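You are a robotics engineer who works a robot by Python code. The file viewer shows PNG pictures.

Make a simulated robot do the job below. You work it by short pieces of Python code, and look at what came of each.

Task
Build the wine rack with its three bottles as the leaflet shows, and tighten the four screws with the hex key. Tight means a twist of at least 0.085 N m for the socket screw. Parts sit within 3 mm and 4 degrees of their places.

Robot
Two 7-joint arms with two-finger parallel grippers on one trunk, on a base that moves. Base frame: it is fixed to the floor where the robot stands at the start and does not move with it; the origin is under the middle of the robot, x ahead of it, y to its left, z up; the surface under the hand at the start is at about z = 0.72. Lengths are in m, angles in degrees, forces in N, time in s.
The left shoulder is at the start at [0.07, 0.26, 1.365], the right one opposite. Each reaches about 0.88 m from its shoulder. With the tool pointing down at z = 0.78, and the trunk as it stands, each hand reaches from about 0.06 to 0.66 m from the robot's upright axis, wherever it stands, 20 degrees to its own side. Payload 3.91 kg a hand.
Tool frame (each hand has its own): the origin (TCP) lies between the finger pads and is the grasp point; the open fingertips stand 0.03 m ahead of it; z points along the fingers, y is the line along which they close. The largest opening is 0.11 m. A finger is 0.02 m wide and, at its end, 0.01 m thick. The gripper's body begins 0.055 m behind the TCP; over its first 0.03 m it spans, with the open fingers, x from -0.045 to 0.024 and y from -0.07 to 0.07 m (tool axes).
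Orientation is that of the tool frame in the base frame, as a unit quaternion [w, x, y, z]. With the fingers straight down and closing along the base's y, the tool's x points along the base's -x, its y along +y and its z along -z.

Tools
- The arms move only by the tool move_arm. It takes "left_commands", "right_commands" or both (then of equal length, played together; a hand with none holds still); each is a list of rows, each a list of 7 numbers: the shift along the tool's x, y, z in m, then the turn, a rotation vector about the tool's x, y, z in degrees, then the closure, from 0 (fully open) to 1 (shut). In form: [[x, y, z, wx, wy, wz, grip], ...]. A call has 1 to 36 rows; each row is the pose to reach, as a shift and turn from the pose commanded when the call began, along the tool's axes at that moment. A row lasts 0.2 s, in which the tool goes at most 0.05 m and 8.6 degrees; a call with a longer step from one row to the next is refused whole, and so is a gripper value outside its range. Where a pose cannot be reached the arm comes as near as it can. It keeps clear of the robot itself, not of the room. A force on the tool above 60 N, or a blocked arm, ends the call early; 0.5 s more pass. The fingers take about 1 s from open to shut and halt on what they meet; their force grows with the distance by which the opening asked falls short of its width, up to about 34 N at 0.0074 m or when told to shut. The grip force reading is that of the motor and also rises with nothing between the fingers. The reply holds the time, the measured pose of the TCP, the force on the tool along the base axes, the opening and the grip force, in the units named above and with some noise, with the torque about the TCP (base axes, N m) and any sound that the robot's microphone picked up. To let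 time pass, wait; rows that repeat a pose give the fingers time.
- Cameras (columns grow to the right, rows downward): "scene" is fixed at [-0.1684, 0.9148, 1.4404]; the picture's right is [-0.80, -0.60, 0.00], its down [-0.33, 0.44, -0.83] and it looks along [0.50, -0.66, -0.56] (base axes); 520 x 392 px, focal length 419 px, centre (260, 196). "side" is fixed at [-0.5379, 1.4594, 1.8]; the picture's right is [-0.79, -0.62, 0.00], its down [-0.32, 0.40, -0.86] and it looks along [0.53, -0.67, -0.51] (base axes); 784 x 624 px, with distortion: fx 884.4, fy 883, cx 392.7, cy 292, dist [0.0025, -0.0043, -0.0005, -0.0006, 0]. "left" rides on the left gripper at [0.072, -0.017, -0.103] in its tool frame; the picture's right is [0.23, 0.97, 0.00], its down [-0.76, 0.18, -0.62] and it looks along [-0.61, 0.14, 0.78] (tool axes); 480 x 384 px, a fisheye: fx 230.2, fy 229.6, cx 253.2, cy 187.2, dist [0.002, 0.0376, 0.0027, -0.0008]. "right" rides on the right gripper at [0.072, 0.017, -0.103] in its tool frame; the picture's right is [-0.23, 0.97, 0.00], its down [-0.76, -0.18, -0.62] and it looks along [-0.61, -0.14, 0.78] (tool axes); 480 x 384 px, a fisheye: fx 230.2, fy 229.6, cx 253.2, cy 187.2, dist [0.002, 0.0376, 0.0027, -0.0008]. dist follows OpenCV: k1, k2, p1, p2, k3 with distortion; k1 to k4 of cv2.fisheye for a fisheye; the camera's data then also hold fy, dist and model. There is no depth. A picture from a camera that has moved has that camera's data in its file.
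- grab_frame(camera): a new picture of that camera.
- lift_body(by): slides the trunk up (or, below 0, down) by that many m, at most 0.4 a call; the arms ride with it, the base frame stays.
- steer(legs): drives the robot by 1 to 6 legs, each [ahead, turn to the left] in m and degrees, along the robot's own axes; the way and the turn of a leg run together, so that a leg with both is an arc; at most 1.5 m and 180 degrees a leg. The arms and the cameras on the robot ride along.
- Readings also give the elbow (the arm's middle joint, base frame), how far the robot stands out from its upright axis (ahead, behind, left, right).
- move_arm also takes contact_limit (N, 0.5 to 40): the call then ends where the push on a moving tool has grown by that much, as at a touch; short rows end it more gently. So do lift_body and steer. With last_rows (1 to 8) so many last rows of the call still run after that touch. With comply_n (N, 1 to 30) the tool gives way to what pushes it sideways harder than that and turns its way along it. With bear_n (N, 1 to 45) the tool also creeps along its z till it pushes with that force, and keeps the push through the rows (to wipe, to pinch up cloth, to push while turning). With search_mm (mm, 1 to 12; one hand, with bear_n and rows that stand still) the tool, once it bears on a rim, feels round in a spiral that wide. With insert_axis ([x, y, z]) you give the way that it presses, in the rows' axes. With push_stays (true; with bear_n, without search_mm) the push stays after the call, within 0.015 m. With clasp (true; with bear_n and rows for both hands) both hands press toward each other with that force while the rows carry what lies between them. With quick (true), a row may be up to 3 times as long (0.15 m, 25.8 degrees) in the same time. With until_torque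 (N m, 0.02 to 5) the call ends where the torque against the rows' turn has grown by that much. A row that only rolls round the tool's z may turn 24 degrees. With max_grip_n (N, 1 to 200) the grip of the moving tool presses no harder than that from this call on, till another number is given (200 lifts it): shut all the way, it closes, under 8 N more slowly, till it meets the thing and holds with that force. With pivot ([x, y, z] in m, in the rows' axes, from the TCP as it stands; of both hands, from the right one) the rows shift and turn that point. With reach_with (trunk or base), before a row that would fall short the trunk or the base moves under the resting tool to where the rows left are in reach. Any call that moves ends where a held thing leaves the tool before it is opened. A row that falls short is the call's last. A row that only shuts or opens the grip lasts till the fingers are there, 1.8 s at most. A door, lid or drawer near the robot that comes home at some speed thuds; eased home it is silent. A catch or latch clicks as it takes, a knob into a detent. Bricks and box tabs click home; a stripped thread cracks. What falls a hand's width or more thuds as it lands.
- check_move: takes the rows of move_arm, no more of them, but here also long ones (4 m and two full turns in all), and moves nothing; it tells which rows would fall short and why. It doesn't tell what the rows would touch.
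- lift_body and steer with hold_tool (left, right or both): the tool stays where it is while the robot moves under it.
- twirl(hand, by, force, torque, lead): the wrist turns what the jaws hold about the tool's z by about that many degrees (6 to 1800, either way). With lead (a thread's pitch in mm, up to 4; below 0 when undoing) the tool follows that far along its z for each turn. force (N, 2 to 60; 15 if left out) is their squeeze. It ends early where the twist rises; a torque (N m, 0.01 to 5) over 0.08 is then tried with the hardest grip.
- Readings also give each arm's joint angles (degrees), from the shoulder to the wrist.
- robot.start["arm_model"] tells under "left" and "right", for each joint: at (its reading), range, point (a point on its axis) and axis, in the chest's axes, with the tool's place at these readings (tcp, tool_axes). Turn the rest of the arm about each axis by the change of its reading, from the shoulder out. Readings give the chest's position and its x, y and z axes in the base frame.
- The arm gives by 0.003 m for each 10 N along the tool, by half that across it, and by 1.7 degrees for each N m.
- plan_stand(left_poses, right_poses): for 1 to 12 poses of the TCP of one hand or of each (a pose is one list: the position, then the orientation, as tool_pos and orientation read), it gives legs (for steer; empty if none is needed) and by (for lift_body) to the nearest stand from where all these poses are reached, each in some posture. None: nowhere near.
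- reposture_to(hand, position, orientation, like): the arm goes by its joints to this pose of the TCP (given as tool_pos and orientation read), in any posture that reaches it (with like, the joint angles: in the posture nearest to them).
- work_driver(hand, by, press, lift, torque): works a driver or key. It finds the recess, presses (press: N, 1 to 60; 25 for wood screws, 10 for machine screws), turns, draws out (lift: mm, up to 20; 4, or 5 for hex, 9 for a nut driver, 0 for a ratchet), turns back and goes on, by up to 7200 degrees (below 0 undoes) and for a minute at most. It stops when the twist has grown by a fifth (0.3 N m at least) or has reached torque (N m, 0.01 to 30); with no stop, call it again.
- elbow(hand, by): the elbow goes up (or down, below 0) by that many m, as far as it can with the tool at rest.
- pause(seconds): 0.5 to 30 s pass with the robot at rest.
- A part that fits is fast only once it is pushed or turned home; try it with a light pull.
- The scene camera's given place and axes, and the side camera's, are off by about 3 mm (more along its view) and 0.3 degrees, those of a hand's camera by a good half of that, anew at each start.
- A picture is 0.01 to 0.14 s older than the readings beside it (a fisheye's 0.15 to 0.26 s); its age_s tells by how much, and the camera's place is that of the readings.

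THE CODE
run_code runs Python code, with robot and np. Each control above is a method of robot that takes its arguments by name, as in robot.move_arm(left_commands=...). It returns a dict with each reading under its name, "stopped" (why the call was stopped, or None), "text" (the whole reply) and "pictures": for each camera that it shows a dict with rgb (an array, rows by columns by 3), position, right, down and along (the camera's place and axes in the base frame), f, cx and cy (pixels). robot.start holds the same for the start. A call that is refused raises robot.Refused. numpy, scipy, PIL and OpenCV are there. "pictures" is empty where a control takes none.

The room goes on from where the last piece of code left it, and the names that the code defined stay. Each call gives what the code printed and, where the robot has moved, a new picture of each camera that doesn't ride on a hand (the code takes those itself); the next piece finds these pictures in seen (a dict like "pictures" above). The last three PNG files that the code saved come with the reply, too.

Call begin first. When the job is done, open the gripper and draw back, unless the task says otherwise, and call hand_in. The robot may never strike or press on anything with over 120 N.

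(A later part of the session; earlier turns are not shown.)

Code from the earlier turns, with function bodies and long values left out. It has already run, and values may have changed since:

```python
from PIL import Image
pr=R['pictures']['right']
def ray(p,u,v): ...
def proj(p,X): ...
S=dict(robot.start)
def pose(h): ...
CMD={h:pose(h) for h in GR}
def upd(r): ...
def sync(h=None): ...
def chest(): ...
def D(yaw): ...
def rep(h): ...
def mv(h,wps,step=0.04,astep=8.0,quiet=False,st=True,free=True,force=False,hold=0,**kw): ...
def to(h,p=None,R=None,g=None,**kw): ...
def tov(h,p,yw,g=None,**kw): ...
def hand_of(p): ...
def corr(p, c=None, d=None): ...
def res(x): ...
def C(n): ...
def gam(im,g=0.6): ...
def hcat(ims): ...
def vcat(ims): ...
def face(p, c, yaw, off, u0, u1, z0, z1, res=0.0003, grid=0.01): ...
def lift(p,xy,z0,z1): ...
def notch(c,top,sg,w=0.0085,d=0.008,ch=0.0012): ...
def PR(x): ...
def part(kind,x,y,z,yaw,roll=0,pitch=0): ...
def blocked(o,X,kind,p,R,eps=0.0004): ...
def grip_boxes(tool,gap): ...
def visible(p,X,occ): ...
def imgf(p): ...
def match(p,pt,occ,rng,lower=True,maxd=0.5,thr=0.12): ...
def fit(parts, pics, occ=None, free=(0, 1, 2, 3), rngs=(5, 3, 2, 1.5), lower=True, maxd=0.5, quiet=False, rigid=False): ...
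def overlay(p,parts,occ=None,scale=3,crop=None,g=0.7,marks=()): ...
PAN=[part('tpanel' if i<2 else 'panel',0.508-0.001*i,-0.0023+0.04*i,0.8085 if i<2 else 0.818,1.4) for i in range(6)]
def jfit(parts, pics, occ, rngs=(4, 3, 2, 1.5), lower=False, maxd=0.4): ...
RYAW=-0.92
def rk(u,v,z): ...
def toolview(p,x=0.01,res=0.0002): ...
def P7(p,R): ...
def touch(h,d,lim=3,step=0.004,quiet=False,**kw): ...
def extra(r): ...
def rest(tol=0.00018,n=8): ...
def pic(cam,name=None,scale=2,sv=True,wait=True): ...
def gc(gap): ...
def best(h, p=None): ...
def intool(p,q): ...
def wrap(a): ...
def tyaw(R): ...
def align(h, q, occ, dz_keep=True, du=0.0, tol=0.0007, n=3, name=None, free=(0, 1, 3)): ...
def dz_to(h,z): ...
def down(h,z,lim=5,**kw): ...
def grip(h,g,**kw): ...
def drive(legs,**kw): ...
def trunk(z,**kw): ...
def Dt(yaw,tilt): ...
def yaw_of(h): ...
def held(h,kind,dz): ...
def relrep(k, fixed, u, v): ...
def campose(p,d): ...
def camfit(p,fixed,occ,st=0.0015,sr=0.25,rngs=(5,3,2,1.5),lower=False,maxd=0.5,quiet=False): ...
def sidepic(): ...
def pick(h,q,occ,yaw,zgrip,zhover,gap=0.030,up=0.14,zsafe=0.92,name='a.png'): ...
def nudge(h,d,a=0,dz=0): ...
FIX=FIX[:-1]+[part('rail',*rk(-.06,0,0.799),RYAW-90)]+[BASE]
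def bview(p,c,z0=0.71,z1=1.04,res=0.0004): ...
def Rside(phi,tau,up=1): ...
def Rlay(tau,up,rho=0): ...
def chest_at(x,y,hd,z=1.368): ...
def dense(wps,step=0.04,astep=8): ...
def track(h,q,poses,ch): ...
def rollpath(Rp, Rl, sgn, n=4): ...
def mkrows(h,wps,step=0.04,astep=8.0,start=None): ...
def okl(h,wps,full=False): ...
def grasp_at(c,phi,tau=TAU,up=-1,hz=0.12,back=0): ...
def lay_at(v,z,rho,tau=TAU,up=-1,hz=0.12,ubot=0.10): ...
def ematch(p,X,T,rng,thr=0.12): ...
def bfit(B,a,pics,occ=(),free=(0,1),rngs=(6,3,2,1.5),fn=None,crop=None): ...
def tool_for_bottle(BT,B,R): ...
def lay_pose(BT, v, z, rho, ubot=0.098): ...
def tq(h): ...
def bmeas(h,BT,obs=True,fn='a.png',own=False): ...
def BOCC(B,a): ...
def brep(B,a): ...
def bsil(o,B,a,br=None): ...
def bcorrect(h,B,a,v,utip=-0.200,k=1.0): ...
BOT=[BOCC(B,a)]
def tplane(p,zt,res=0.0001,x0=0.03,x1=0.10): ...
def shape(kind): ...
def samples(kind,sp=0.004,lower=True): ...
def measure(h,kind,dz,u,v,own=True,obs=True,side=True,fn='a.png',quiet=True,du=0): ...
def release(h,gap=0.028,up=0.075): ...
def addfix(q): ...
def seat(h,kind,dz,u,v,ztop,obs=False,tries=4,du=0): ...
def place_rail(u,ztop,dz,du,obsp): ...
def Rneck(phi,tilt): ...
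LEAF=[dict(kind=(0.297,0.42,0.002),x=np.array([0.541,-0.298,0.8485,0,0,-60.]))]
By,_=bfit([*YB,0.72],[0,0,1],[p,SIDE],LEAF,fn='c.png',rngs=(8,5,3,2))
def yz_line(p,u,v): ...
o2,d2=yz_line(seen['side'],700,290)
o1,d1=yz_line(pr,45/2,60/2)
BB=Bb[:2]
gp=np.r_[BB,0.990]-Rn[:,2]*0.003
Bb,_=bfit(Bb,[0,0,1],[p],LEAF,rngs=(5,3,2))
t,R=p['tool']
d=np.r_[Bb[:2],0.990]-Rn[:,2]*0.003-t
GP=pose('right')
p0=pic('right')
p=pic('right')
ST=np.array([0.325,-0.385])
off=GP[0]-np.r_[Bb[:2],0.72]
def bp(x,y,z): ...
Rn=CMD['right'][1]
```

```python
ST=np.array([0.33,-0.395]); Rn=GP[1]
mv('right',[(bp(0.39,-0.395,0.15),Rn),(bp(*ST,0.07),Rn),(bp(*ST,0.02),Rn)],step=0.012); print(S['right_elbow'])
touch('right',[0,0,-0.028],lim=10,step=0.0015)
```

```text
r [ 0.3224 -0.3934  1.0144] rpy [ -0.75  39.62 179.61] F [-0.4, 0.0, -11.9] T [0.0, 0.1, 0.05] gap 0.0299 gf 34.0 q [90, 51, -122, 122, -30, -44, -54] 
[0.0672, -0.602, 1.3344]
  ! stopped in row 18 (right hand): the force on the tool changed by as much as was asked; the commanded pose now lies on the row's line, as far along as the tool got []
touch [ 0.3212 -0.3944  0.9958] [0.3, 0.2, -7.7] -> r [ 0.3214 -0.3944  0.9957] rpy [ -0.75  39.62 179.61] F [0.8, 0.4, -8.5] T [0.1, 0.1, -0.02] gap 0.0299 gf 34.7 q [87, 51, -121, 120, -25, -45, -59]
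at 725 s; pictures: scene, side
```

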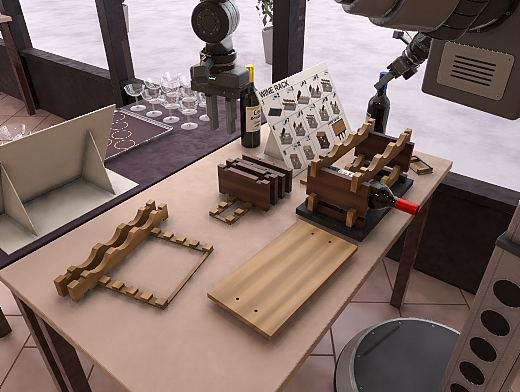

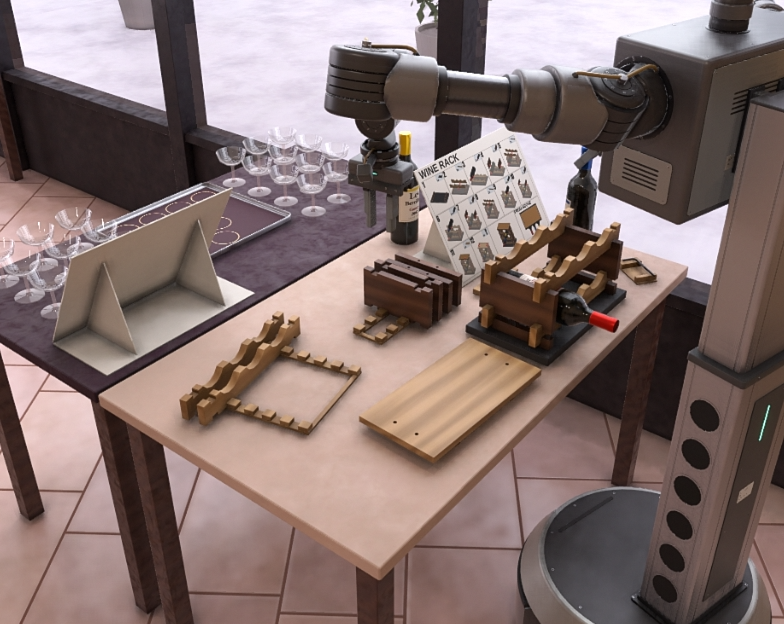

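```python
def setdown_and_back(h):
    to(h,CMD[h][0]+[0,0,-0.0022],free=False)
    grip(h,gc(0.036)); grip(h,gc(0.07))
    t,R=CMD[h]; mv(h,[(t-R[:,2]*0.08,R)],step=0.01,contact_limit=4)
setdown_and_back('right')
p=pic('right'); Bb,_=bfit([*ST,0.72],[0,0,1],[p],FIX,rngs=(6,3,2),fn='a.png')
g,Rp=grasp_at(Bb,15); pg,_=grasp_at(Bb,15,back=0.085)
t,R=CMD['right']; Rs,roll=rollpath(R,Rp,1); print(roll)
W=[(np.array(x),r_,0) for x,r_ in zip([[0.24,-0.405,1.04],[0.235,-0.415,1.0],[0.235,-0.42,0.97],[0.235,-0.42,0.92]],Rs)]+[(pg,Rp,0)]
print(okl('right',W,True))
```

```text
r [ 0.3208 -0.3939  0.9958] rpy [ -0.61  40.13 179.65] F [1.3, 0.4, -1.6] T [-0.04, 0.03, -0.01] gap 0.0299 gf 33.3 q [87, 51, -121, 120, -25, -45, -59] 
r [ 0.3205 -0.3954  0.9938] rpy [ -0.61  39.62 179.66] F [0.1, -0.8, 0.1] T [0.02, 0.01, -0.01] gap 0.0359 gf 0.0 q [86, 51, -121, 120, -25, -44, -60] 
r [ 0.321  -0.3947  0.9935] rpy [ -0.14  39.88 179.95] F [-0.2, 1.0, 0.3] T [-0.03, 0.02, 0.0] gap 0.0701 gf 0.0 q [86, 51, -121, 120, -25, -45, -60] 
r [ 0.2704 -0.3954  1.0542] rpy [ -0.14  39.88 179.95] F [0.3, 0.1, -0.2] T [0.0, 0.01, 0.02] gap 0.0701 gf 0.0 q [96, 57, -121, 134, -39, -47, -47] 
bottle [ 0.3283 -0.395   0.72  ] [0. 0. 1.] r 0.0360 n 152 med 0.42
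171.1757361603692
26 rows: every row is in reach
at 737 s; pictures: scene, side, a.png
```

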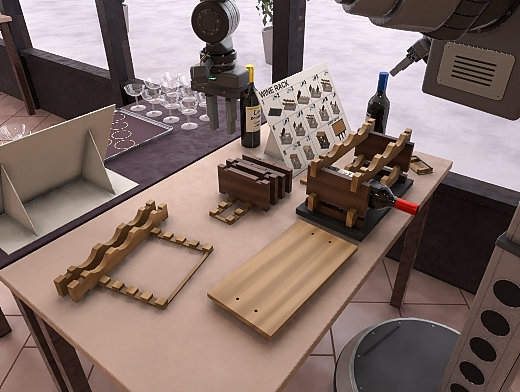

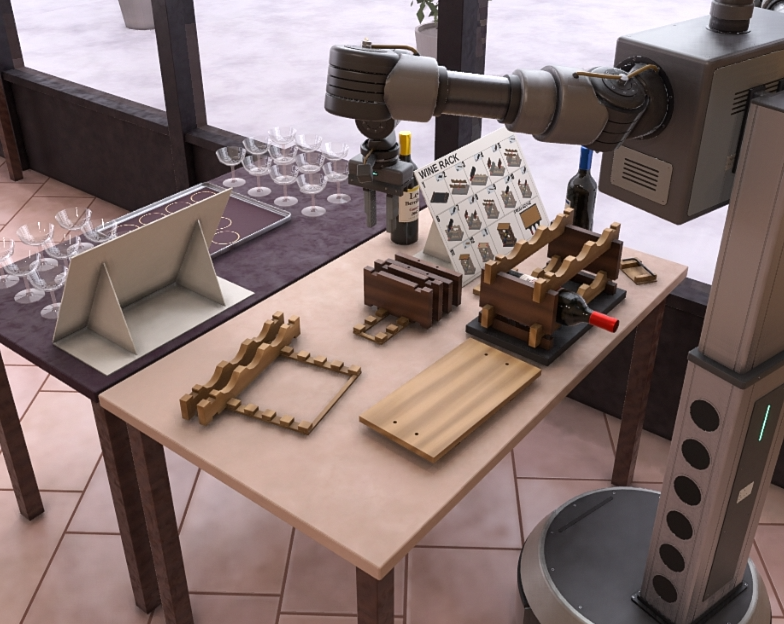

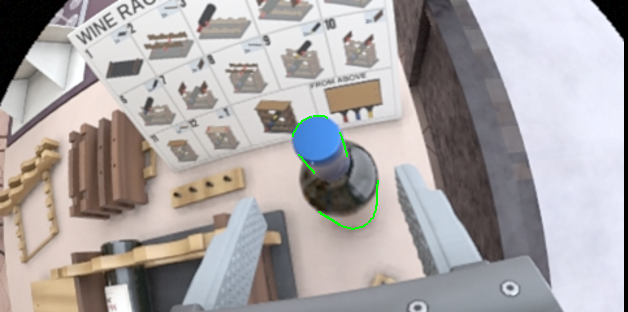

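```python
def to_side(Bb):
    g,Rp=grasp_at(Bb,15,hz=0.116); pg,_=grasp_at(Bb,15,back=0.09,hz=0.116)
    t,R=CMD['right']; Rs,roll=rollpath(R,Rp,1)
    W=[(np.array(x),r_,0.7) for x,r_ in zip([[0.235,-0.41,1.045],[0.225,-0.42,1.01],[0.225,-0.425,0.975],[0.23,-0.425,0.925]],Rs)]+[(pg,Rp,0.7)]
    mv('right',W,astep=7); grip('right',0); print(S['right_elbow'])
    p=pic('right'); B2,_=bfit(Bb,[0,0,1],[p],FIX,rngs=(6,3,2),fn='a.png'); t,R=p['tool']; print('axis in tool',R.T@(np.r_[B2[:2],0.836]-t))
    return g,Rp,B2
def laypath(BT,g,Rp,v,z,rho,zc):
    pl_,Rl=lay_pose(BT,v,z,rho,ubot=0.0985); Rs,roll=rollpath(Rp,Rl,-1); a=np.r_[g[0]-0.02,g[1]-0.01,zc]; b=np.r_[pl_[0]+0.03,pl_[1],zc]
    return [(a,Rp)]+[(a+(b-a)*f,R) for f,R in zip([0.1,0.4,0.75,1],Rs)],pl_,Rl
g,Rp,B2=to_side(Bb)
BTn=(Rp.T@(np.r_[B2[:2],0.72]-g),Rp.T@[0,0,1.])
for rho in(0,15,30):
    WP,pl_,Rl=laypath(BTn,g,Rp,0,0.929,rho,1.04); print(rho,okl('right',[(g,Rp)]+WP+[(pl_+[0,0,0.05],Rl),(pl_,Rl)]))
```

```text
r [ 0.2376 -0.421   0.8609] rpy [ -0.25 -75.23  15.57] F [0.0, -0.2, 1.0] T [0.01, -0.03, 0.03] gap 0.0328 gf 0.1 q [35, 53, -115, 90, 58, -1, 60] 
r [ 0.2379 -0.4211  0.8606] rpy [ -0.25 -75.23  15.57] F [0.0, -0.1, -0.2] T [0.01, -0.02, 0.03] gap 0.1102 gf 0.1 q [35, 53, -115, 90, 58, -1, 60] 
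[-0.0645, -0.579, 1.1362]
bottle [ 0.3297 -0.3938  0.72  ] [0. 0. 1.] r 0.0360 n 72 med 0.29
axis in tool [-0.0022  0.0022  0.0988]
0 34 rows: every row is in reach
15 30 rows: every row is in reach
30 30 rows: every row is in reach
at 747 s; pictures: scene, side, a.png
```

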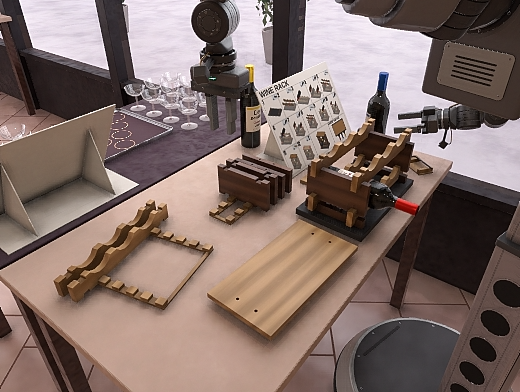

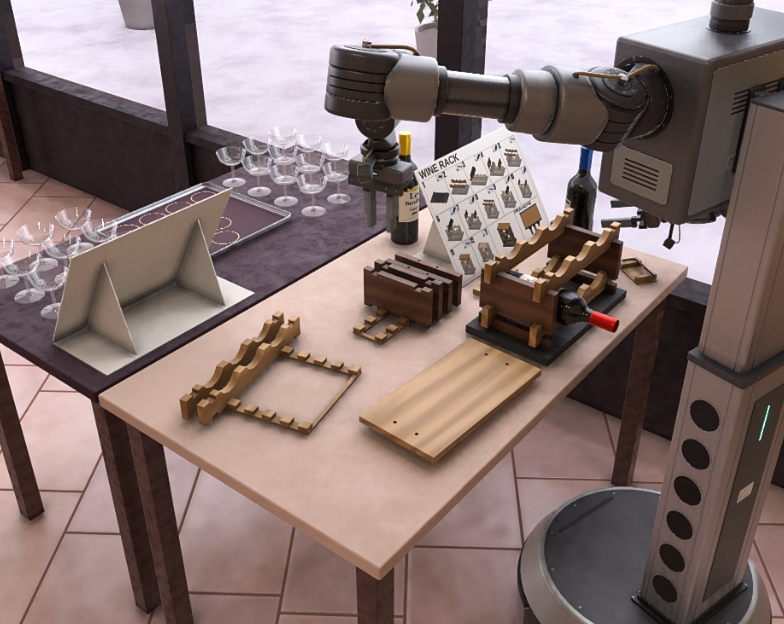

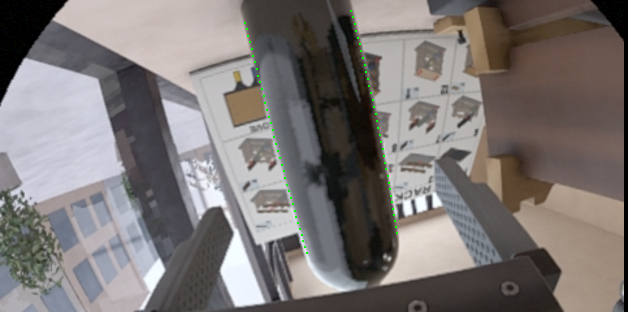

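```python
def side_grab(B2,hz=0.118):
    g,Rp=grasp_at(B2,15,hz=hz); p=pic('right'); t=(p['tool'][0]+pose('right')[0])/2
    mv('right',[(CMD['right'][0]+g-t,Rp)],step=0.005,contact_limit=3)
    assert not S['stopped']
    grip('right',gc(0.081)); grip('right',1); GP=pose('right'); assert 0.07<S['right_finger_gap']<0.076
    BT=(GP[1].T@(np.r_[B2[:2],0.72]-GP[0]),GP[1].T@[0,0,1.]); BT[0][1]=0
    mv('right',[(CMD['right'][0]+[0,0,0.02],CMD['right'][1])],step=0.004,free=False)
    return BT
BT=side_grab(B2); print(BT)
WP,pl_,Rl=laypath(BT,CMD['right'][0],CMD['right'][1],0,0.929,15,1.04)
mv('right',WP[:1],step=0.015,quiet=True)
for w in WP[1:]:
    mv('right',[w],step=0.015,astep=4,quiet=True); tq('right')
mv('right',[(pl_+[0,0,0.06],Rl)],step=0.012,quiet=True); sync('right')
mv('right',[(pl_+[0,0,0.022],Rl)],step=0.012)
print(okl('left',[([0.30,0.22,1.02],D(-90)),([0.23,0.10,0.99],Dt(-90,40))]))
```

```text
r [ 0.3207 -0.3955  0.8403] rpy [ -0.25 -75.23  15.57] F [0.3, 0.3, -0.6] T [0.03, 0.01, 0.03] gap 0.1102 gf 0.0 q [39, 44, -112, 78, 51, -4, 66] 
r [ 0.3209 -0.3958  0.8402] rpy [ -0.6  -75.22  15.84] F [-1.0, -0.8, -1.2] T [-0.02, 0.01, 0.0] gap 0.0811 gf 0.1 q [38, 44, -111, 78, 51, -4, 66] 
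r [ 0.321  -0.3956  0.841 ] rpy [ -0.6  -75.22  15.84] F [-0.1, -0.6, 0.6] T [0.02, 0.0, 0.04] gap 0.073 gf 34.0 q [39, 44, -111, 79, 51, -4, 66] 
r [ 0.3219 -0.3957  0.8602] rpy [ -0.32 -75.07  15.32] F [-0.4, -1.6, -12.5] T [-0.02, 0.07, 0.01] gap 0.073 gf 33.9 q [40, 46, -111, 84, 49, -6, 64] 
(array([0.1147, 0.    , 0.0394]), array([-0.9669, -0.0027, -0.2551]))
   torque in tool axes [-0.09  0.04  0.04] force [8.6 6.7 5.3]
   torque in tool axes [-0.08  0.04  0.02] force [2.7 8.4 8.7]
   torque in tool axes [-0.08 -0.01  0.02] force [-2.1  6.8  9.9]
   torque in tool axes [-0.02 -0.08  0.02] force [-3.8  2.9 11.8]
r [ 0.2181 -0.1051  0.9599] rpy [-15.44  14.33 175.25] F [0.8, 0.3, -12.5] T [-0.04, 0.1, -0.01] gap 0.0731 gf 34.2 q [92, 1, -127, 126, -45, -37, 11] 
9 rows: every row is in reach
at 785 s; pictures: scene, side
```

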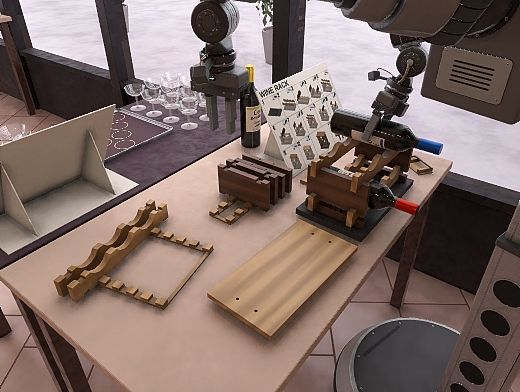

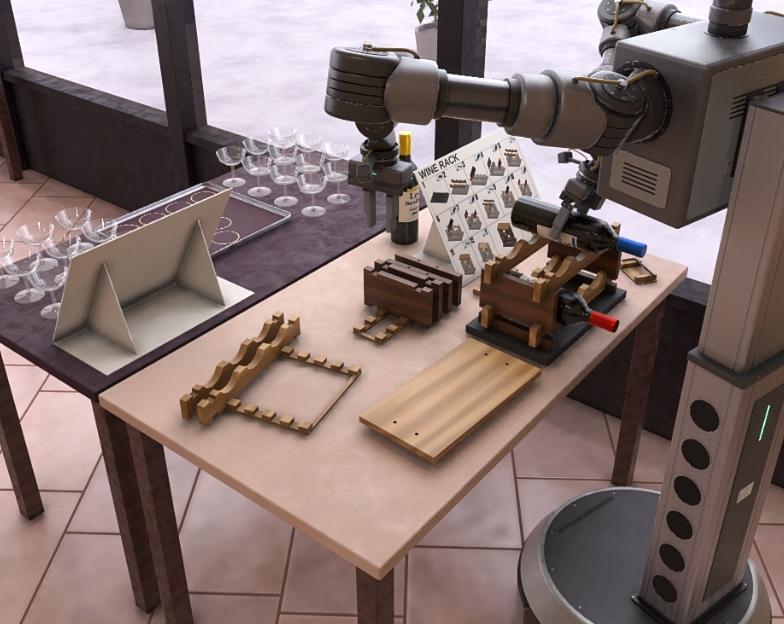

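```python
mv('left',[([0.30,0.22,1.03],D(-90),1),([0.20,0.09,0.985],Dt(-90,45),1)],quiet=True)
def bmeas(h,BT,obs=True,fn='a.png'):
    t,R=pose(h); o='left' if h=='right' else 'right'; ps=[sidepic()]
    if obs: ps.append(camfit(pic(o),FIX,FIX+BOT+[BOCC(t+R@BT[0],R@BT[1])],quiet=True))
    B,a=bfit(t+R@BT[0],R@BT[1],ps,FIX,free=(0,1,2,3,4),fn=fn); brep(B,a); return B,a
B,a=bmeas('right',BT)
bcorrect('right',B,a,0,utip=-0.1995,k=0.8)
B,a=bmeas('right',BT,fn=None)
```

```text
bottle [ 0.3416 -0.1085  0.9531] [-0.9998  0.0179 -0.0014] r 0.0360 n 203 med 0.24
  rack frame: bottom u 0.1003 tip u -0.1977 | at the middle v -0.0028 z 0.9529 | yaw -0.10 pitch -0.08
bottle [ 0.3406 -0.1074  0.9531] [-0.9998  0.0193 -0.0002] r 0.0360 n 203 med 0.24
  rack frame: bottom u 0.0994 tip u -0.1986 | at the middle v -0.0016 z 0.9531 | yaw -0.19 pitch -0.01
at 793 s; pictures: scene, side, a.png
```

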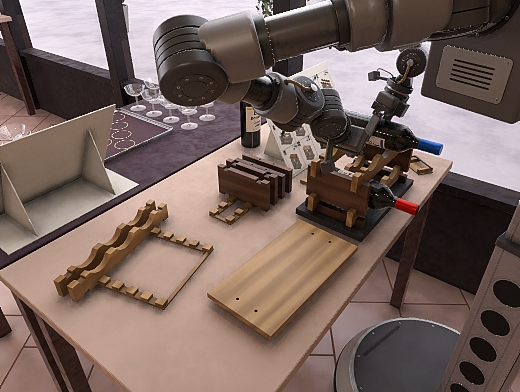

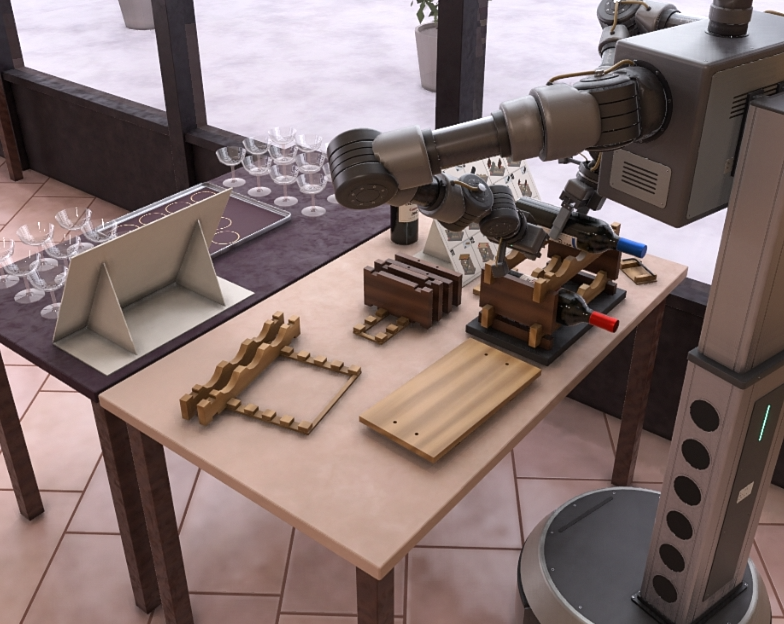

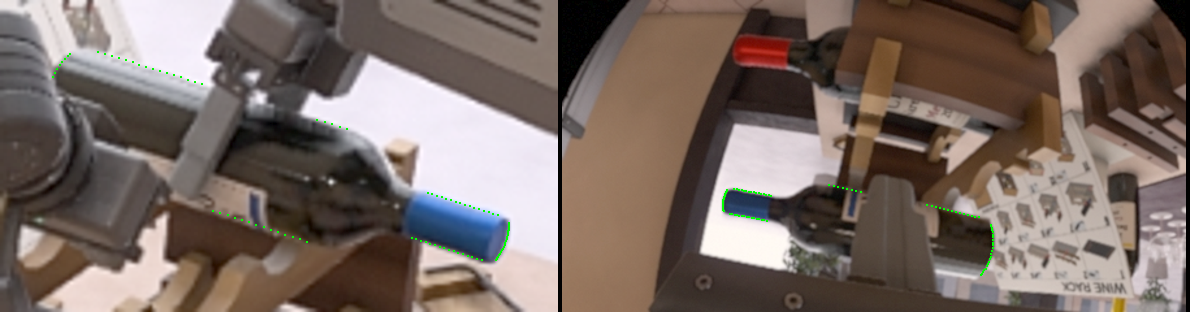

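```python
def lay_down(BT,v,zs):
    global B,a
    bcorrect('right',B,a,v,utip=-0.1995,k=0.8)
    st=touch('right',[0,0,-0.032],lim=11,step=0.002)
    B,a=bmeas('right',BT,fn=None); m=(B+a*0.1)[2]
    assert st and abs(m-zs)<0.003,(st,m)
    to('right',CMD['right'][0]+[0,0,-0.002],free=False)
    grip('right',gc(0.080)); grip('right',gc(0.098))
    t,R=CMD['right']; mv('right',[(t-R[:,2]*0.085,R)],step=0.012,contact_limit=5)
    ps=[sidepic(),camfit(pic('left'),FIX,FIX+BOT+[BOCC(B,a)],quiet=True)]
    B,a=bfit(B,a,ps,FIX,free=(0,1,2,3,4),fn='a.png'); brep(B,a); BOT.append(BOCC(B,a))
lay_down(BT,0,0.929)
```

```text
! stopped in row 16 (right hand): the force on the tool changed by as much as was asked; the commanded pose now lies on the row's line, as far along as the tool got []
touch [ 0.2155 -0.1032  0.9341] [0.6, -0.9, -10.7] -> r [ 0.2153 -0.1034  0.9341] rpy [-15.18  14.49 175.5 ] F [0.9, -1.8, -9.7] T [-0.02, 0.01, -0.03] gap 0.0731 gf 33.8 q [86, 3, -125, 123, -47, -39, 6] 
bottle [ 0.3396 -0.1073  0.9275] [-0.9999  0.0142 -0.006 ] r 0.0360 n 186 med 0.24
  rack frame: bottom u 0.0984 tip u -0.1996 | at the middle v -0.0020 z 0.9269 | yaw 0.11 pitch -0.34
r [ 0.215  -0.1031  0.934 ] rpy [-15.3   14.48 175.48] F [-0.4, -2.2, -4.6] T [-0.03, 0.03, 0.04] gap 0.0731 gf 34.1 q [86, 3, -125, 123, -47, -39, 6] 
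r [ 0.2154 -0.104   0.9328] rpy [-15.18  14.49 175.5 ] F [0.0, 0.0, 0.1] T [0.01, 0.0, -0.02] gap 0.0802 gf 0.2 q [86, 3, -125, 123, -47, -39, 5] 
r [ 0.2178 -0.1035  0.9336] rpy [-15.18  14.49 175.5 ] F [0.1, 0.8, -0.3] T [0.01, 0.01, -0.01] gap 0.0979 gf 0.1 q [86, 3, -125, 123, -47, -39, 6] 
r [ 0.194  -0.1237  1.0087] rpy [-15.18  14.49 175.5 ] F [0.0, 0.3, 0.1] T [0.04, -0.01, 0.0] gap 0.0979 gf 0.0 q [97, 4, -122, 137, -53, -36, 20] 
bottle [ 0.3397 -0.1077  0.9269] [-0.9999  0.0155 -0.003 ] r 0.0360 n 198 med 0.27
  rack frame: bottom u 0.0984 tip u -0.1996 | at the middle v -0.0022 z 0.9266 | yaw 0.03 pitch -0.17
at 812 s; pictures: scene, side, a.png
```

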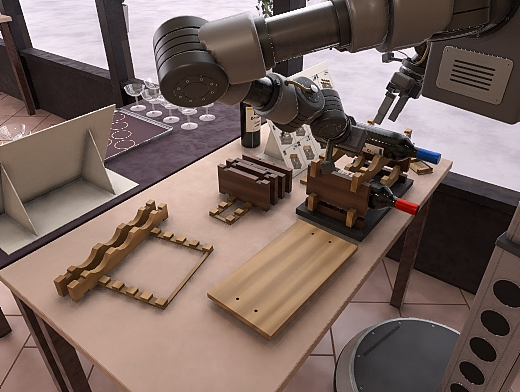

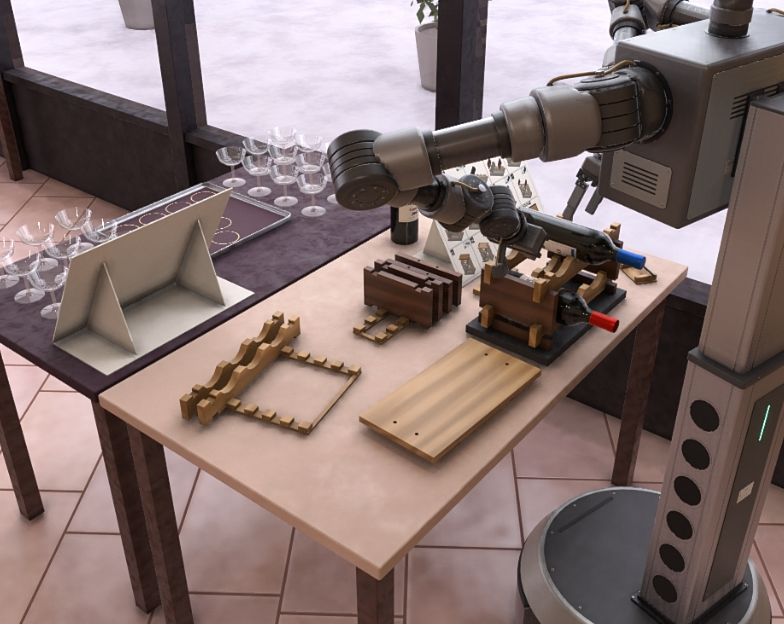

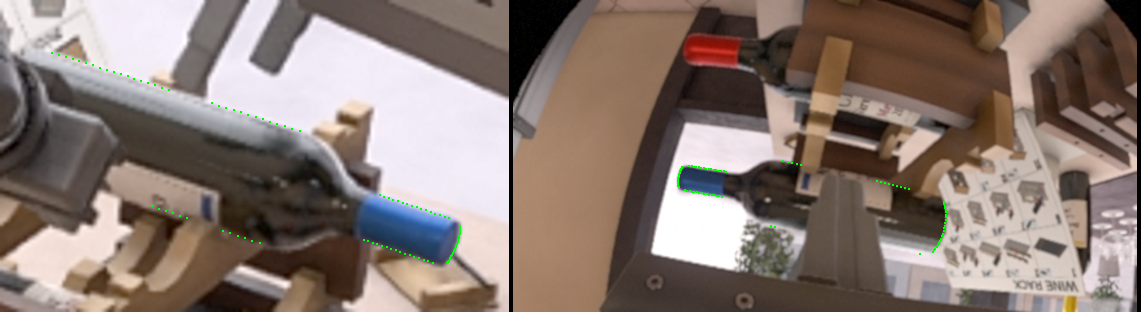

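```python
mv('left',[([0.24,0.16,1.03],Dt(-90,20)),([0.40,0.25,1.06],D(-110))],quiet=True)
mv('right',[([0.21,-0.15,1.05],D(-220),0),([0.22,-0.14,1.06],D(-270),0)],quiet=True)
p=camfit(pic('right'),FIX,FIX+BOT)
B,a=bfit(B,a,[sidepic(),p],FIX,free=(0,1,2,3,4,5),fn='b.png'); brep(B,a)
mv('right',[([0.2,-0.30,1.10],D(-280),1),([0.17,-0.38,1.08],Dt(-300,30),1)],quiet=True)
drive([[0,-7.5]]); trunk(1.39)
o=pick('left',PAN[3],PAN[:4],-178.6,0.823,0.872,gap=0.028,up=0.20,zsafe=0.98)
```

```text
Traceback (most recent call last):
  File "code75", line 2, in <module>
    mv('left',[([0.24,0.16,1.03],Dt(-90,20)),([0.40,0.25,1.06],D(-110))],quiet=True)
    ~~^^^^^^^^^^^^^^^^^^^^^^^^^^^^^^^^^^^^^^^^^^^^^^^^^^^^^^^^^^^^^^^^^^^^^^^^^^^^^^
  File "code15", line 11, in mv
    if 'short' in c['text']: raise RuntimeError('NOT MOVED: '+c['text'])
                             ^^^^^^^^^^^^^^^^^^^^^^^^^^^^^^^^^^^^^^^^^^^
RuntimeError: NOT MOVED: left hand would fall short: row 1, 2, 3, 4, 5 (row 1: joint 3, 4 at its end (1 is at the shoulder); short by 0.007 m and 2.0 degrees; another posture of the arm reaches the last pose; with reach_with the robot looks for a place from which the rows are in reach)
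at 812 s; pictures: scene, side
```

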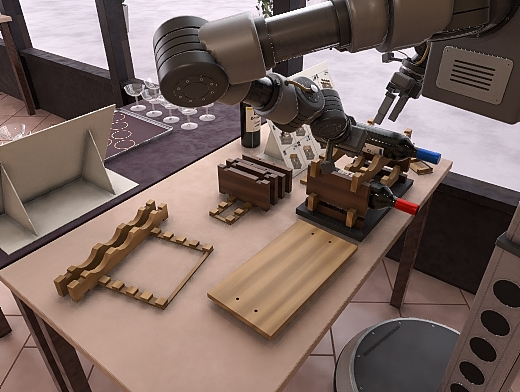

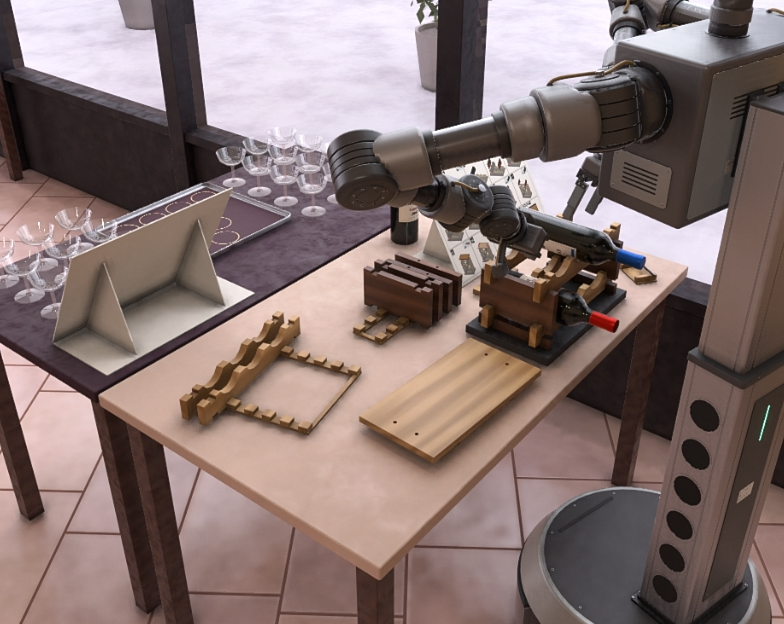

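```python
mv('left',[([0.30,0.12,0.99],Dt(-90,40)),([0.42,0.22,1.05],D(-110))],quiet=True)
to('right',CMD['right'][0]+[0.04,0,0.02],quiet=True)
drive([[0,-7.5]],hold_tool='both'); trunk(1.39)
mv('right',[([0.23,-0.15,1.06],D(-220),0),([0.22,-0.14,1.06],D(-270),0)],quiet=True)
p=camfit(pic('right'),FIX,FIX+BOT)
B,a=bfit(B,a,[sidepic(),p],FIX,free=(0,1,2,3,4,5),fn='b.png'); brep(B,a)
mv('right',[([0.2,-0.30,1.10],D(-280),1),([0.17,-0.38,1.08],Dt(-300,30),1)],quiet=True)
o=pick('left',PAN[3],PAN[:4],-178.6,0.823,0.872,gap=0.028,up=0.20,zsafe=0.98)
```

```text
base [-0.1206, -0.0013, -22.3] chest [-0.1164, 0.0001, 1.3409] None []
chest [-0.1192, -0.0, 1.389] None []
cam moved mm [-0.1 -1.7  0.2] deg [ 0.38 -0.12  0.06] n 486 med 0.26
bottle [ 0.3387 -0.1057  0.9282] [-0.9999  0.0163 -0.0047] r 0.0359 n 283 med 0.33
  rack frame: bottom u 0.0974 tip u -0.2006 | at the middle v -0.0002 z 0.9278 | yaw -0.01 pitch -0.27
 align: part [0.5047 0.1178 0.8245 1.0042] off mm [-2.5  1.7] deg -0.52
 align: part [0.5041 0.1176 0.8245 1.1159] off mm [-0.9  0.2] deg -0.08
l [0.5028 0.118  0.8239] rpy [   0.      0.   -178.85] F [0.9, -0.4, -0.1] T [-0.01, -0.01, 0.0] gap 0.0157 gf 34.5 q [71, 30, -125, 65, -43, 1, -25] 
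l [0.5037 0.1207 1.0241] rpy [   0.      0.   -178.85] F [0.0, 0.0, -1.5] T [0.02, -0.01, -0.01] gap 0.0156 gf 34.3 q [93, 41, -119, 93, -63, 1, -15] 
panel [   0.5045    0.1208    1.0292 -179.5904    0.       -3.4246] n 50 med 0.16 moved [ 1.46  0.61  5.09 -0.7   0.   -3.42]
in hand [ 1.5 -0.6 -5.7] expected dz 0.6
at 856 s; pictures: scene, side, b.png, a.png
```

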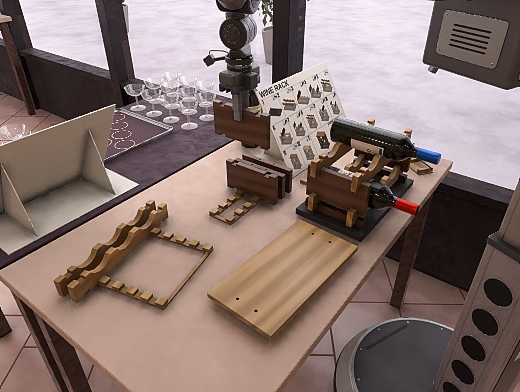

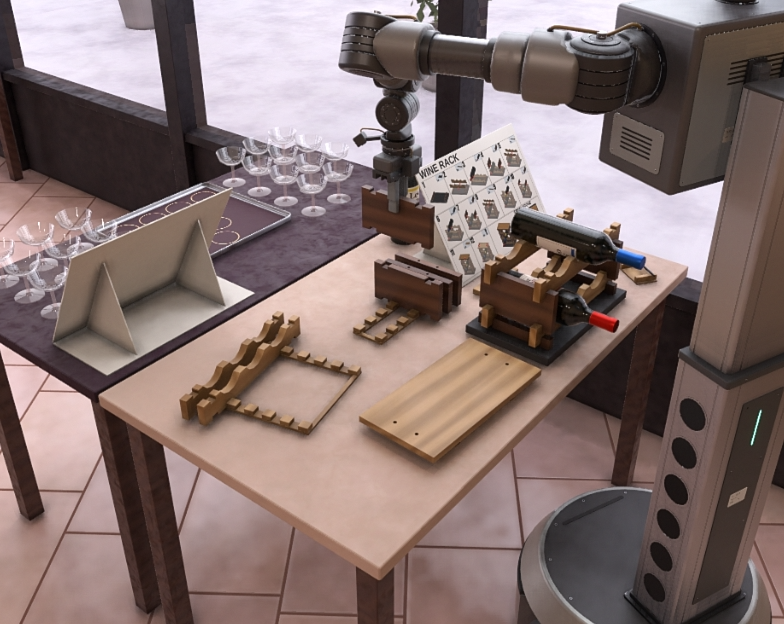

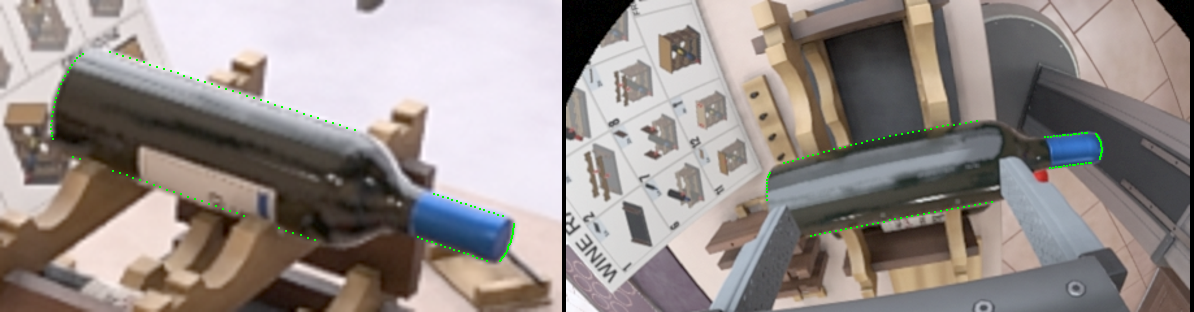

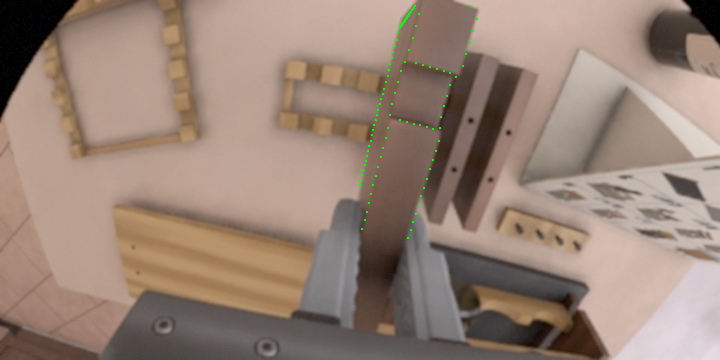

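```python
def place_panel(kind,v,ztop,dz,du,zt,obs):
    c=CMD['left'][0]
    mv('left',[([c[0],c[1],zt],CMD['left'][1]),(rk(0.12,0.15,zt),D(-180.9)),(rk(0.03,v,zt),D(-180.9)),(rk(0,v,zt),D(-180.9))],quiet=True)
    if zt>ztop+0.06: to('left',rk(0,v,ztop+0.055),quiet=True)
    sync('left'); to('left',rk(-du,v,ztop+0.030-dz),D(-180.92))
    return seat('left',kind,dz,0,v,ztop,obs=obs,du=du)
okk=place_panel('panel',0.145,0.989,0.001,0.0015,1.04,False)
```

```text
l [0.2437 0.0424 1.0169] rpy [ -0.46   0.23 179.08] F [-0.3, 0.3, -1.9] T [0.01, 0.03, -0.01] gap 0.0156 gf 34.3 q [89, 19, -120, 137, -69, -22, 45] 
  off mm [1.5 2.6] top 1.0195 yaw 0.54 pitch 0.42
  off mm [ 2.5 -1.9] top 1.0085 yaw 0.12 pitch 0.54
  off mm [ 0.1 -0.3] top 1.0089 yaw 0.14 pitch 0.53
  ! stopped in row 12 (left hand): the force on the tool changed by as much as was asked; the commanded pose now lies on the row's line, as far along as the tool got []
touch [0.2412 0.0425 0.9876] [-0.8, -0.3, -3.0] -> l [0.241  0.0426 0.9878] rpy [ -0.23  -0.   178.85] F [-0.8, -0.3, -1.9] T [-0.04, 0.01, -0.03] gap 0.0156 gf 34.0 q [84, 20, -121, 133, -68, -26, 41] 
  off mm [-1.1  2.4] top 0.9899 yaw 0.31 pitch -0.13
SEATED
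at 874 s; pictures: scene, side, a.png
```

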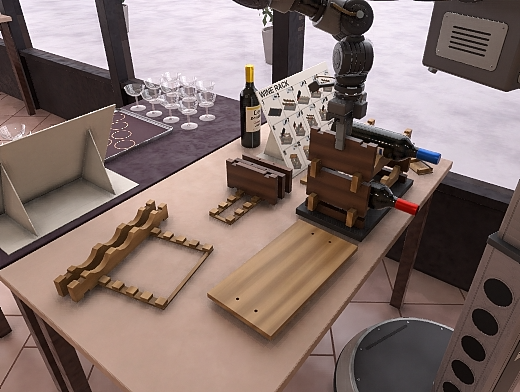

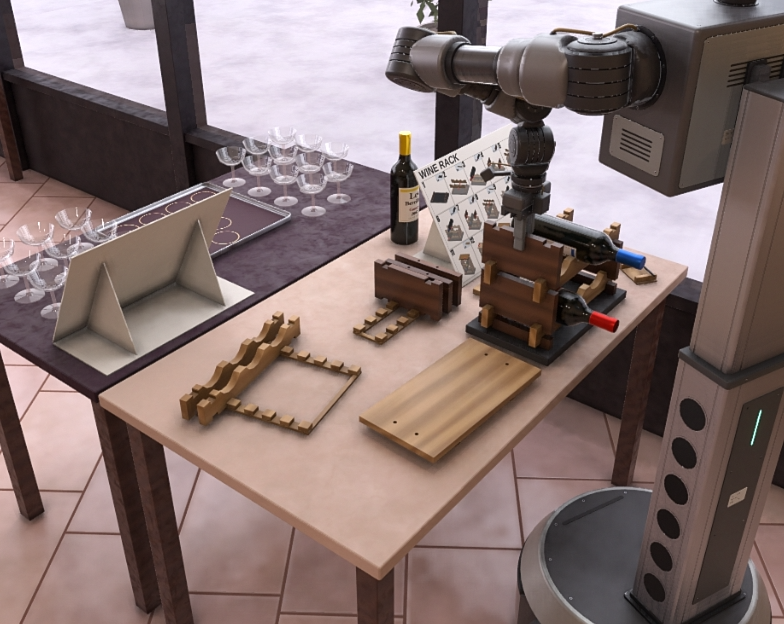

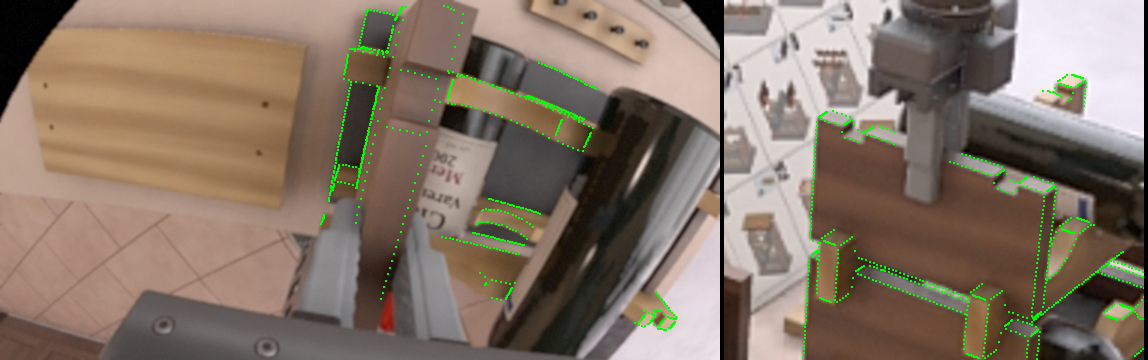

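```python
def measure(h,kind,dz,u,v,own=True,obs=True,side=True,fn='a.png',quiet=True,du=0):
    k=held(h,kind,dz); k['x'][:3]+=pose(h)[1][:,0]*du; o='left' if h=='right' else 'right'; ps=[]; occ=FIX+BOT+[k]
    if obs: ps.append(camfit(pic(o),FIX,occ,quiet=quiet))
    if own:
        ps.append(camfit(pic(h,wait=not ps),FIX,occ,quiet=quiet)); t,R=ps[-1]['tool']; x=t+R@[du,0,-dz]
        k['x'][:2]=x[:2]; k['x'][3]=tyaw(R)
    if side: ps.append(sidepic())
    fit([k],ps,occ,free=(0,1,2,3,5),maxd=3,rngs=(4,3,2,1.5,1.5),quiet=quiet); d,z,a=relrep(k,FIX,u,v)
    print('  off mm',(d*1000).round(1),'top %.4f'%z,'yaw %.2f'%a,'pitch %.2f'%k['x'][5])
    if fn:
        c=proj(ps[-1],k['x'][:3]).astype(int)
        hcat([overlay(p,FIX+[k],occ,scale=1.3) if 'tool' in p else overlay(p,FIX+[k],occ,scale=2.6,crop=(c[0]-70,c[1]-50,c[0]+70,c[1]+70)) for p in ps]).save(fn)
    return d,z,a,k
d,z,a,k=measure('left','panel',0.001,0,0.145,obs=False,du=0.0015,fn='b.png')
assert z<0.9905 and np.linalg.norm(d)<0.0016
release('left',0.028,0.06); addfix(part('panel',*rk(0,0.145,0.989),RYAW))
to('left',[0.40,0.08,1.05],quiet=True)
o=pick('left',PAN[2],PAN[:3],-178.6,0.823,0.872,gap=0.028,up=0.20,zsafe=0.98)
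```

```text
off mm [ 1.2 -1.2] top 0.9877 yaw 0.66 pitch -0.17
Traceback (most recent call last):
  File "code78", line 16, in <module>
    assert z<0.9905 and np.linalg.norm(d)<0.0016
           ^^^^^^^^^^^^^^^^^^^^^^^^^^^^^^^^^^^^^
AssertionError
at 875 s; pictures: scene, side, b.png
```

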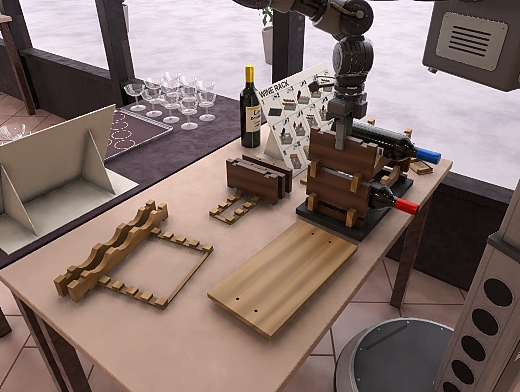

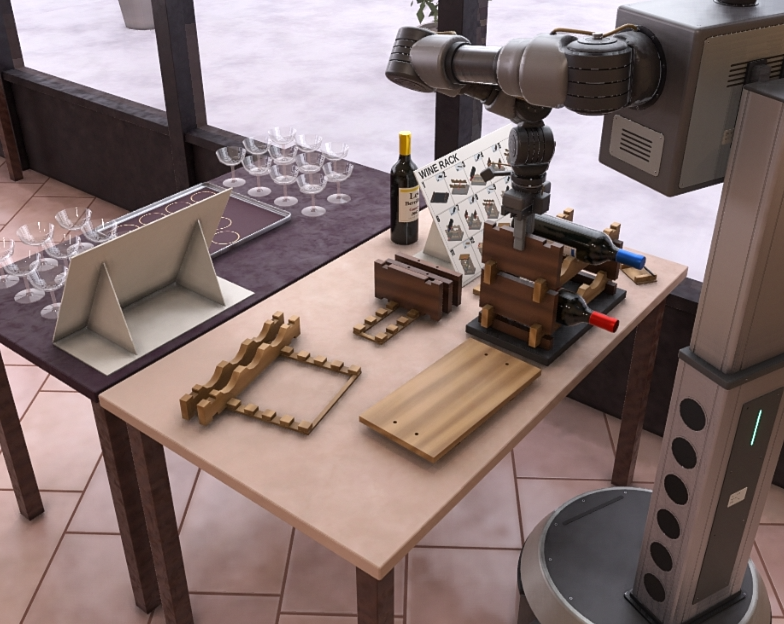

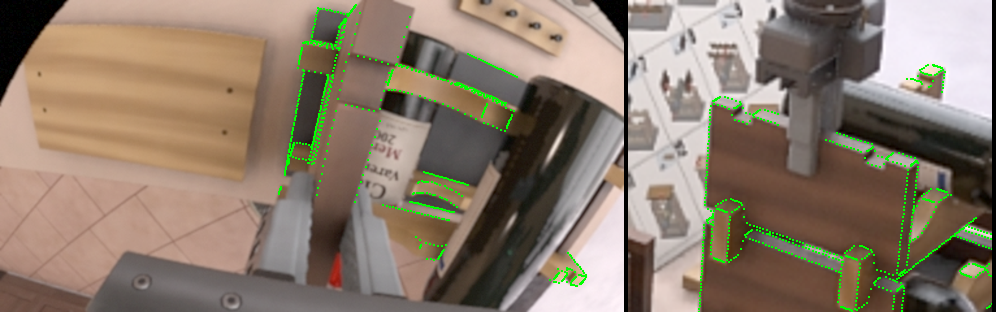

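```python
release('left',0.028,0.06); addfix(part('panel',*rk(0,0.145,0.9885),RYAW))
to('left',[0.40,0.08,1.05],quiet=True)
o=pick('left',PAN[2],PAN[:3],-178.6,0.823,0.872,gap=0.028,up=0.20,zsafe=0.98)
to('right',[0.15,-0.39,1.05],Dt(-300,35),quiet=True)
print(okl('left',[([0.5,0.08,1.115],D(-180)),(rk(0.12,0.15,1.115),D(-180.9)),(rk(0.03,-0.145,1.115),D(-180.9)),(rk(0,-0.145,1.115),D(-180.9)),(rk(0,-0.145,0.98),D(-180.9))]))
```

```text
l [0.2416 0.0425 0.9875] rpy [ -0.23  -0.   178.85] F [-0.8, 0.5, 0.1] T [0.01, 0.0, -0.02] gap 0.0275 gf 0.0 q [84, 20, -122, 133, -68, -26, 41] 
 align: part [0.5067 0.0774 0.8245 1.158 ] off mm [-3.8  1.3] deg -0.32
 align: part [0.5064 0.0783 0.8245 1.1298] off mm [ 0.  -0.5] deg -0.37
 align: part [0.5057 0.0773 0.8245 1.122 ] off mm [0.8 0.2] deg 0.14
l [0.5034 0.0786 0.8234] rpy [   0.23   -0.   -178.97] F [0.4, -0.4, -0.4] T [0.01, 0.0, 0.01] gap 0.0155 gf 33.8 q [69, 24, -123, 60, -45, 2, -24] 
l [0.5037 0.0815 1.0242] rpy [   0.23   -0.   -179.08] F [0.8, 0.5, -0.8] T [-0.02, 0.01, -0.04] gap 0.0154 gf 34.0 q [93, 36, -119, 91, -63, 2, -12] 
panel [   0.5036    0.0815    1.0289 -179.9233    0.       -2.1585] n 47 med 0.28 moved [ 0.34  0.84  3.48 -0.84  0.   -2.16]
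in hand [ 0.4 -0.8 -4.6] expected dz 1.1
16 rows: every row is in reach
at 907 s; pictures: scene, side, a.png
```

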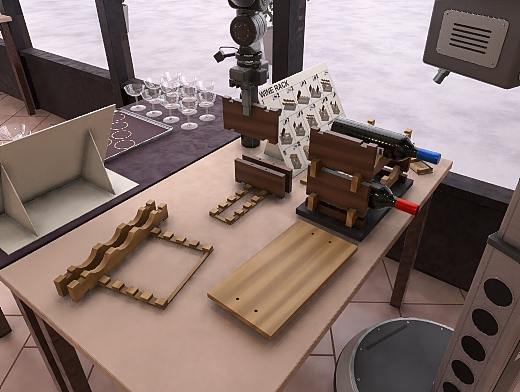

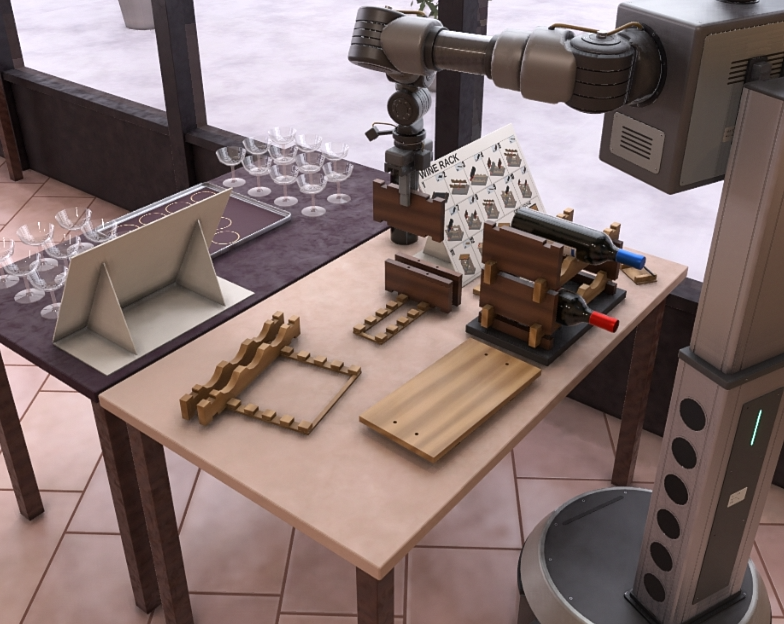

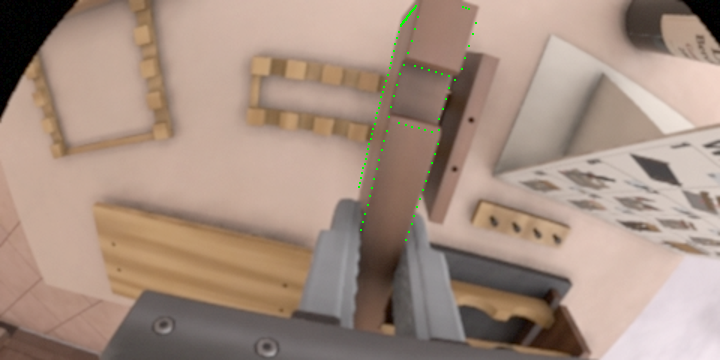

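```python
okk=place_panel('panel',-0.145,0.9885,0.001,0.0016,1.115,True)
```

```text
l [ 0.2373 -0.2459  1.0187] rpy [  0.11   0.34 178.85] F [-0.5, -0.1, -1.8] T [-0.02, 0.04, -0.01] gap 0.0154 gf 33.9 q [91, -18, -116, 84, -64, 4, 34] 
  off mm [0.2 1.4] top 1.0198 yaw -0.25 pitch 0.78
  off mm [-0.7  1.7] top 1.0097 yaw -0.06 pitch 0.93
  off mm [0.6 1.8] top 1.0086 yaw -0.25 pitch 0.71
  off mm [1.2 0.5] top 1.0082 yaw 0.39 pitch 0.53
  off mm [-0.3  0.2] top 1.0085 yaw -0.36 pitch 0.65
  ! stopped in row 13 (left hand): the force on the tool changed by as much as was asked; the commanded pose now lies on the row's line, as far along as the tool got []
touch [ 0.2352 -0.2495  0.9869] [0.3, 1.1, -2.3] -> l [ 0.2351 -0.2495  0.987 ] rpy [ -0.12   0.23 178.85] F [0.1, 0.8, -1.6] T [0.03, 0.03, 0.06] gap 0.0154 gf 33.9 q [88, -19, -119, 80, -62, 2, 31] 
  off mm [-0.1  0.2] top 0.9888 yaw -0.02 pitch 0.15
SEATED
at 933 s; pictures: scene, side, a.png
```

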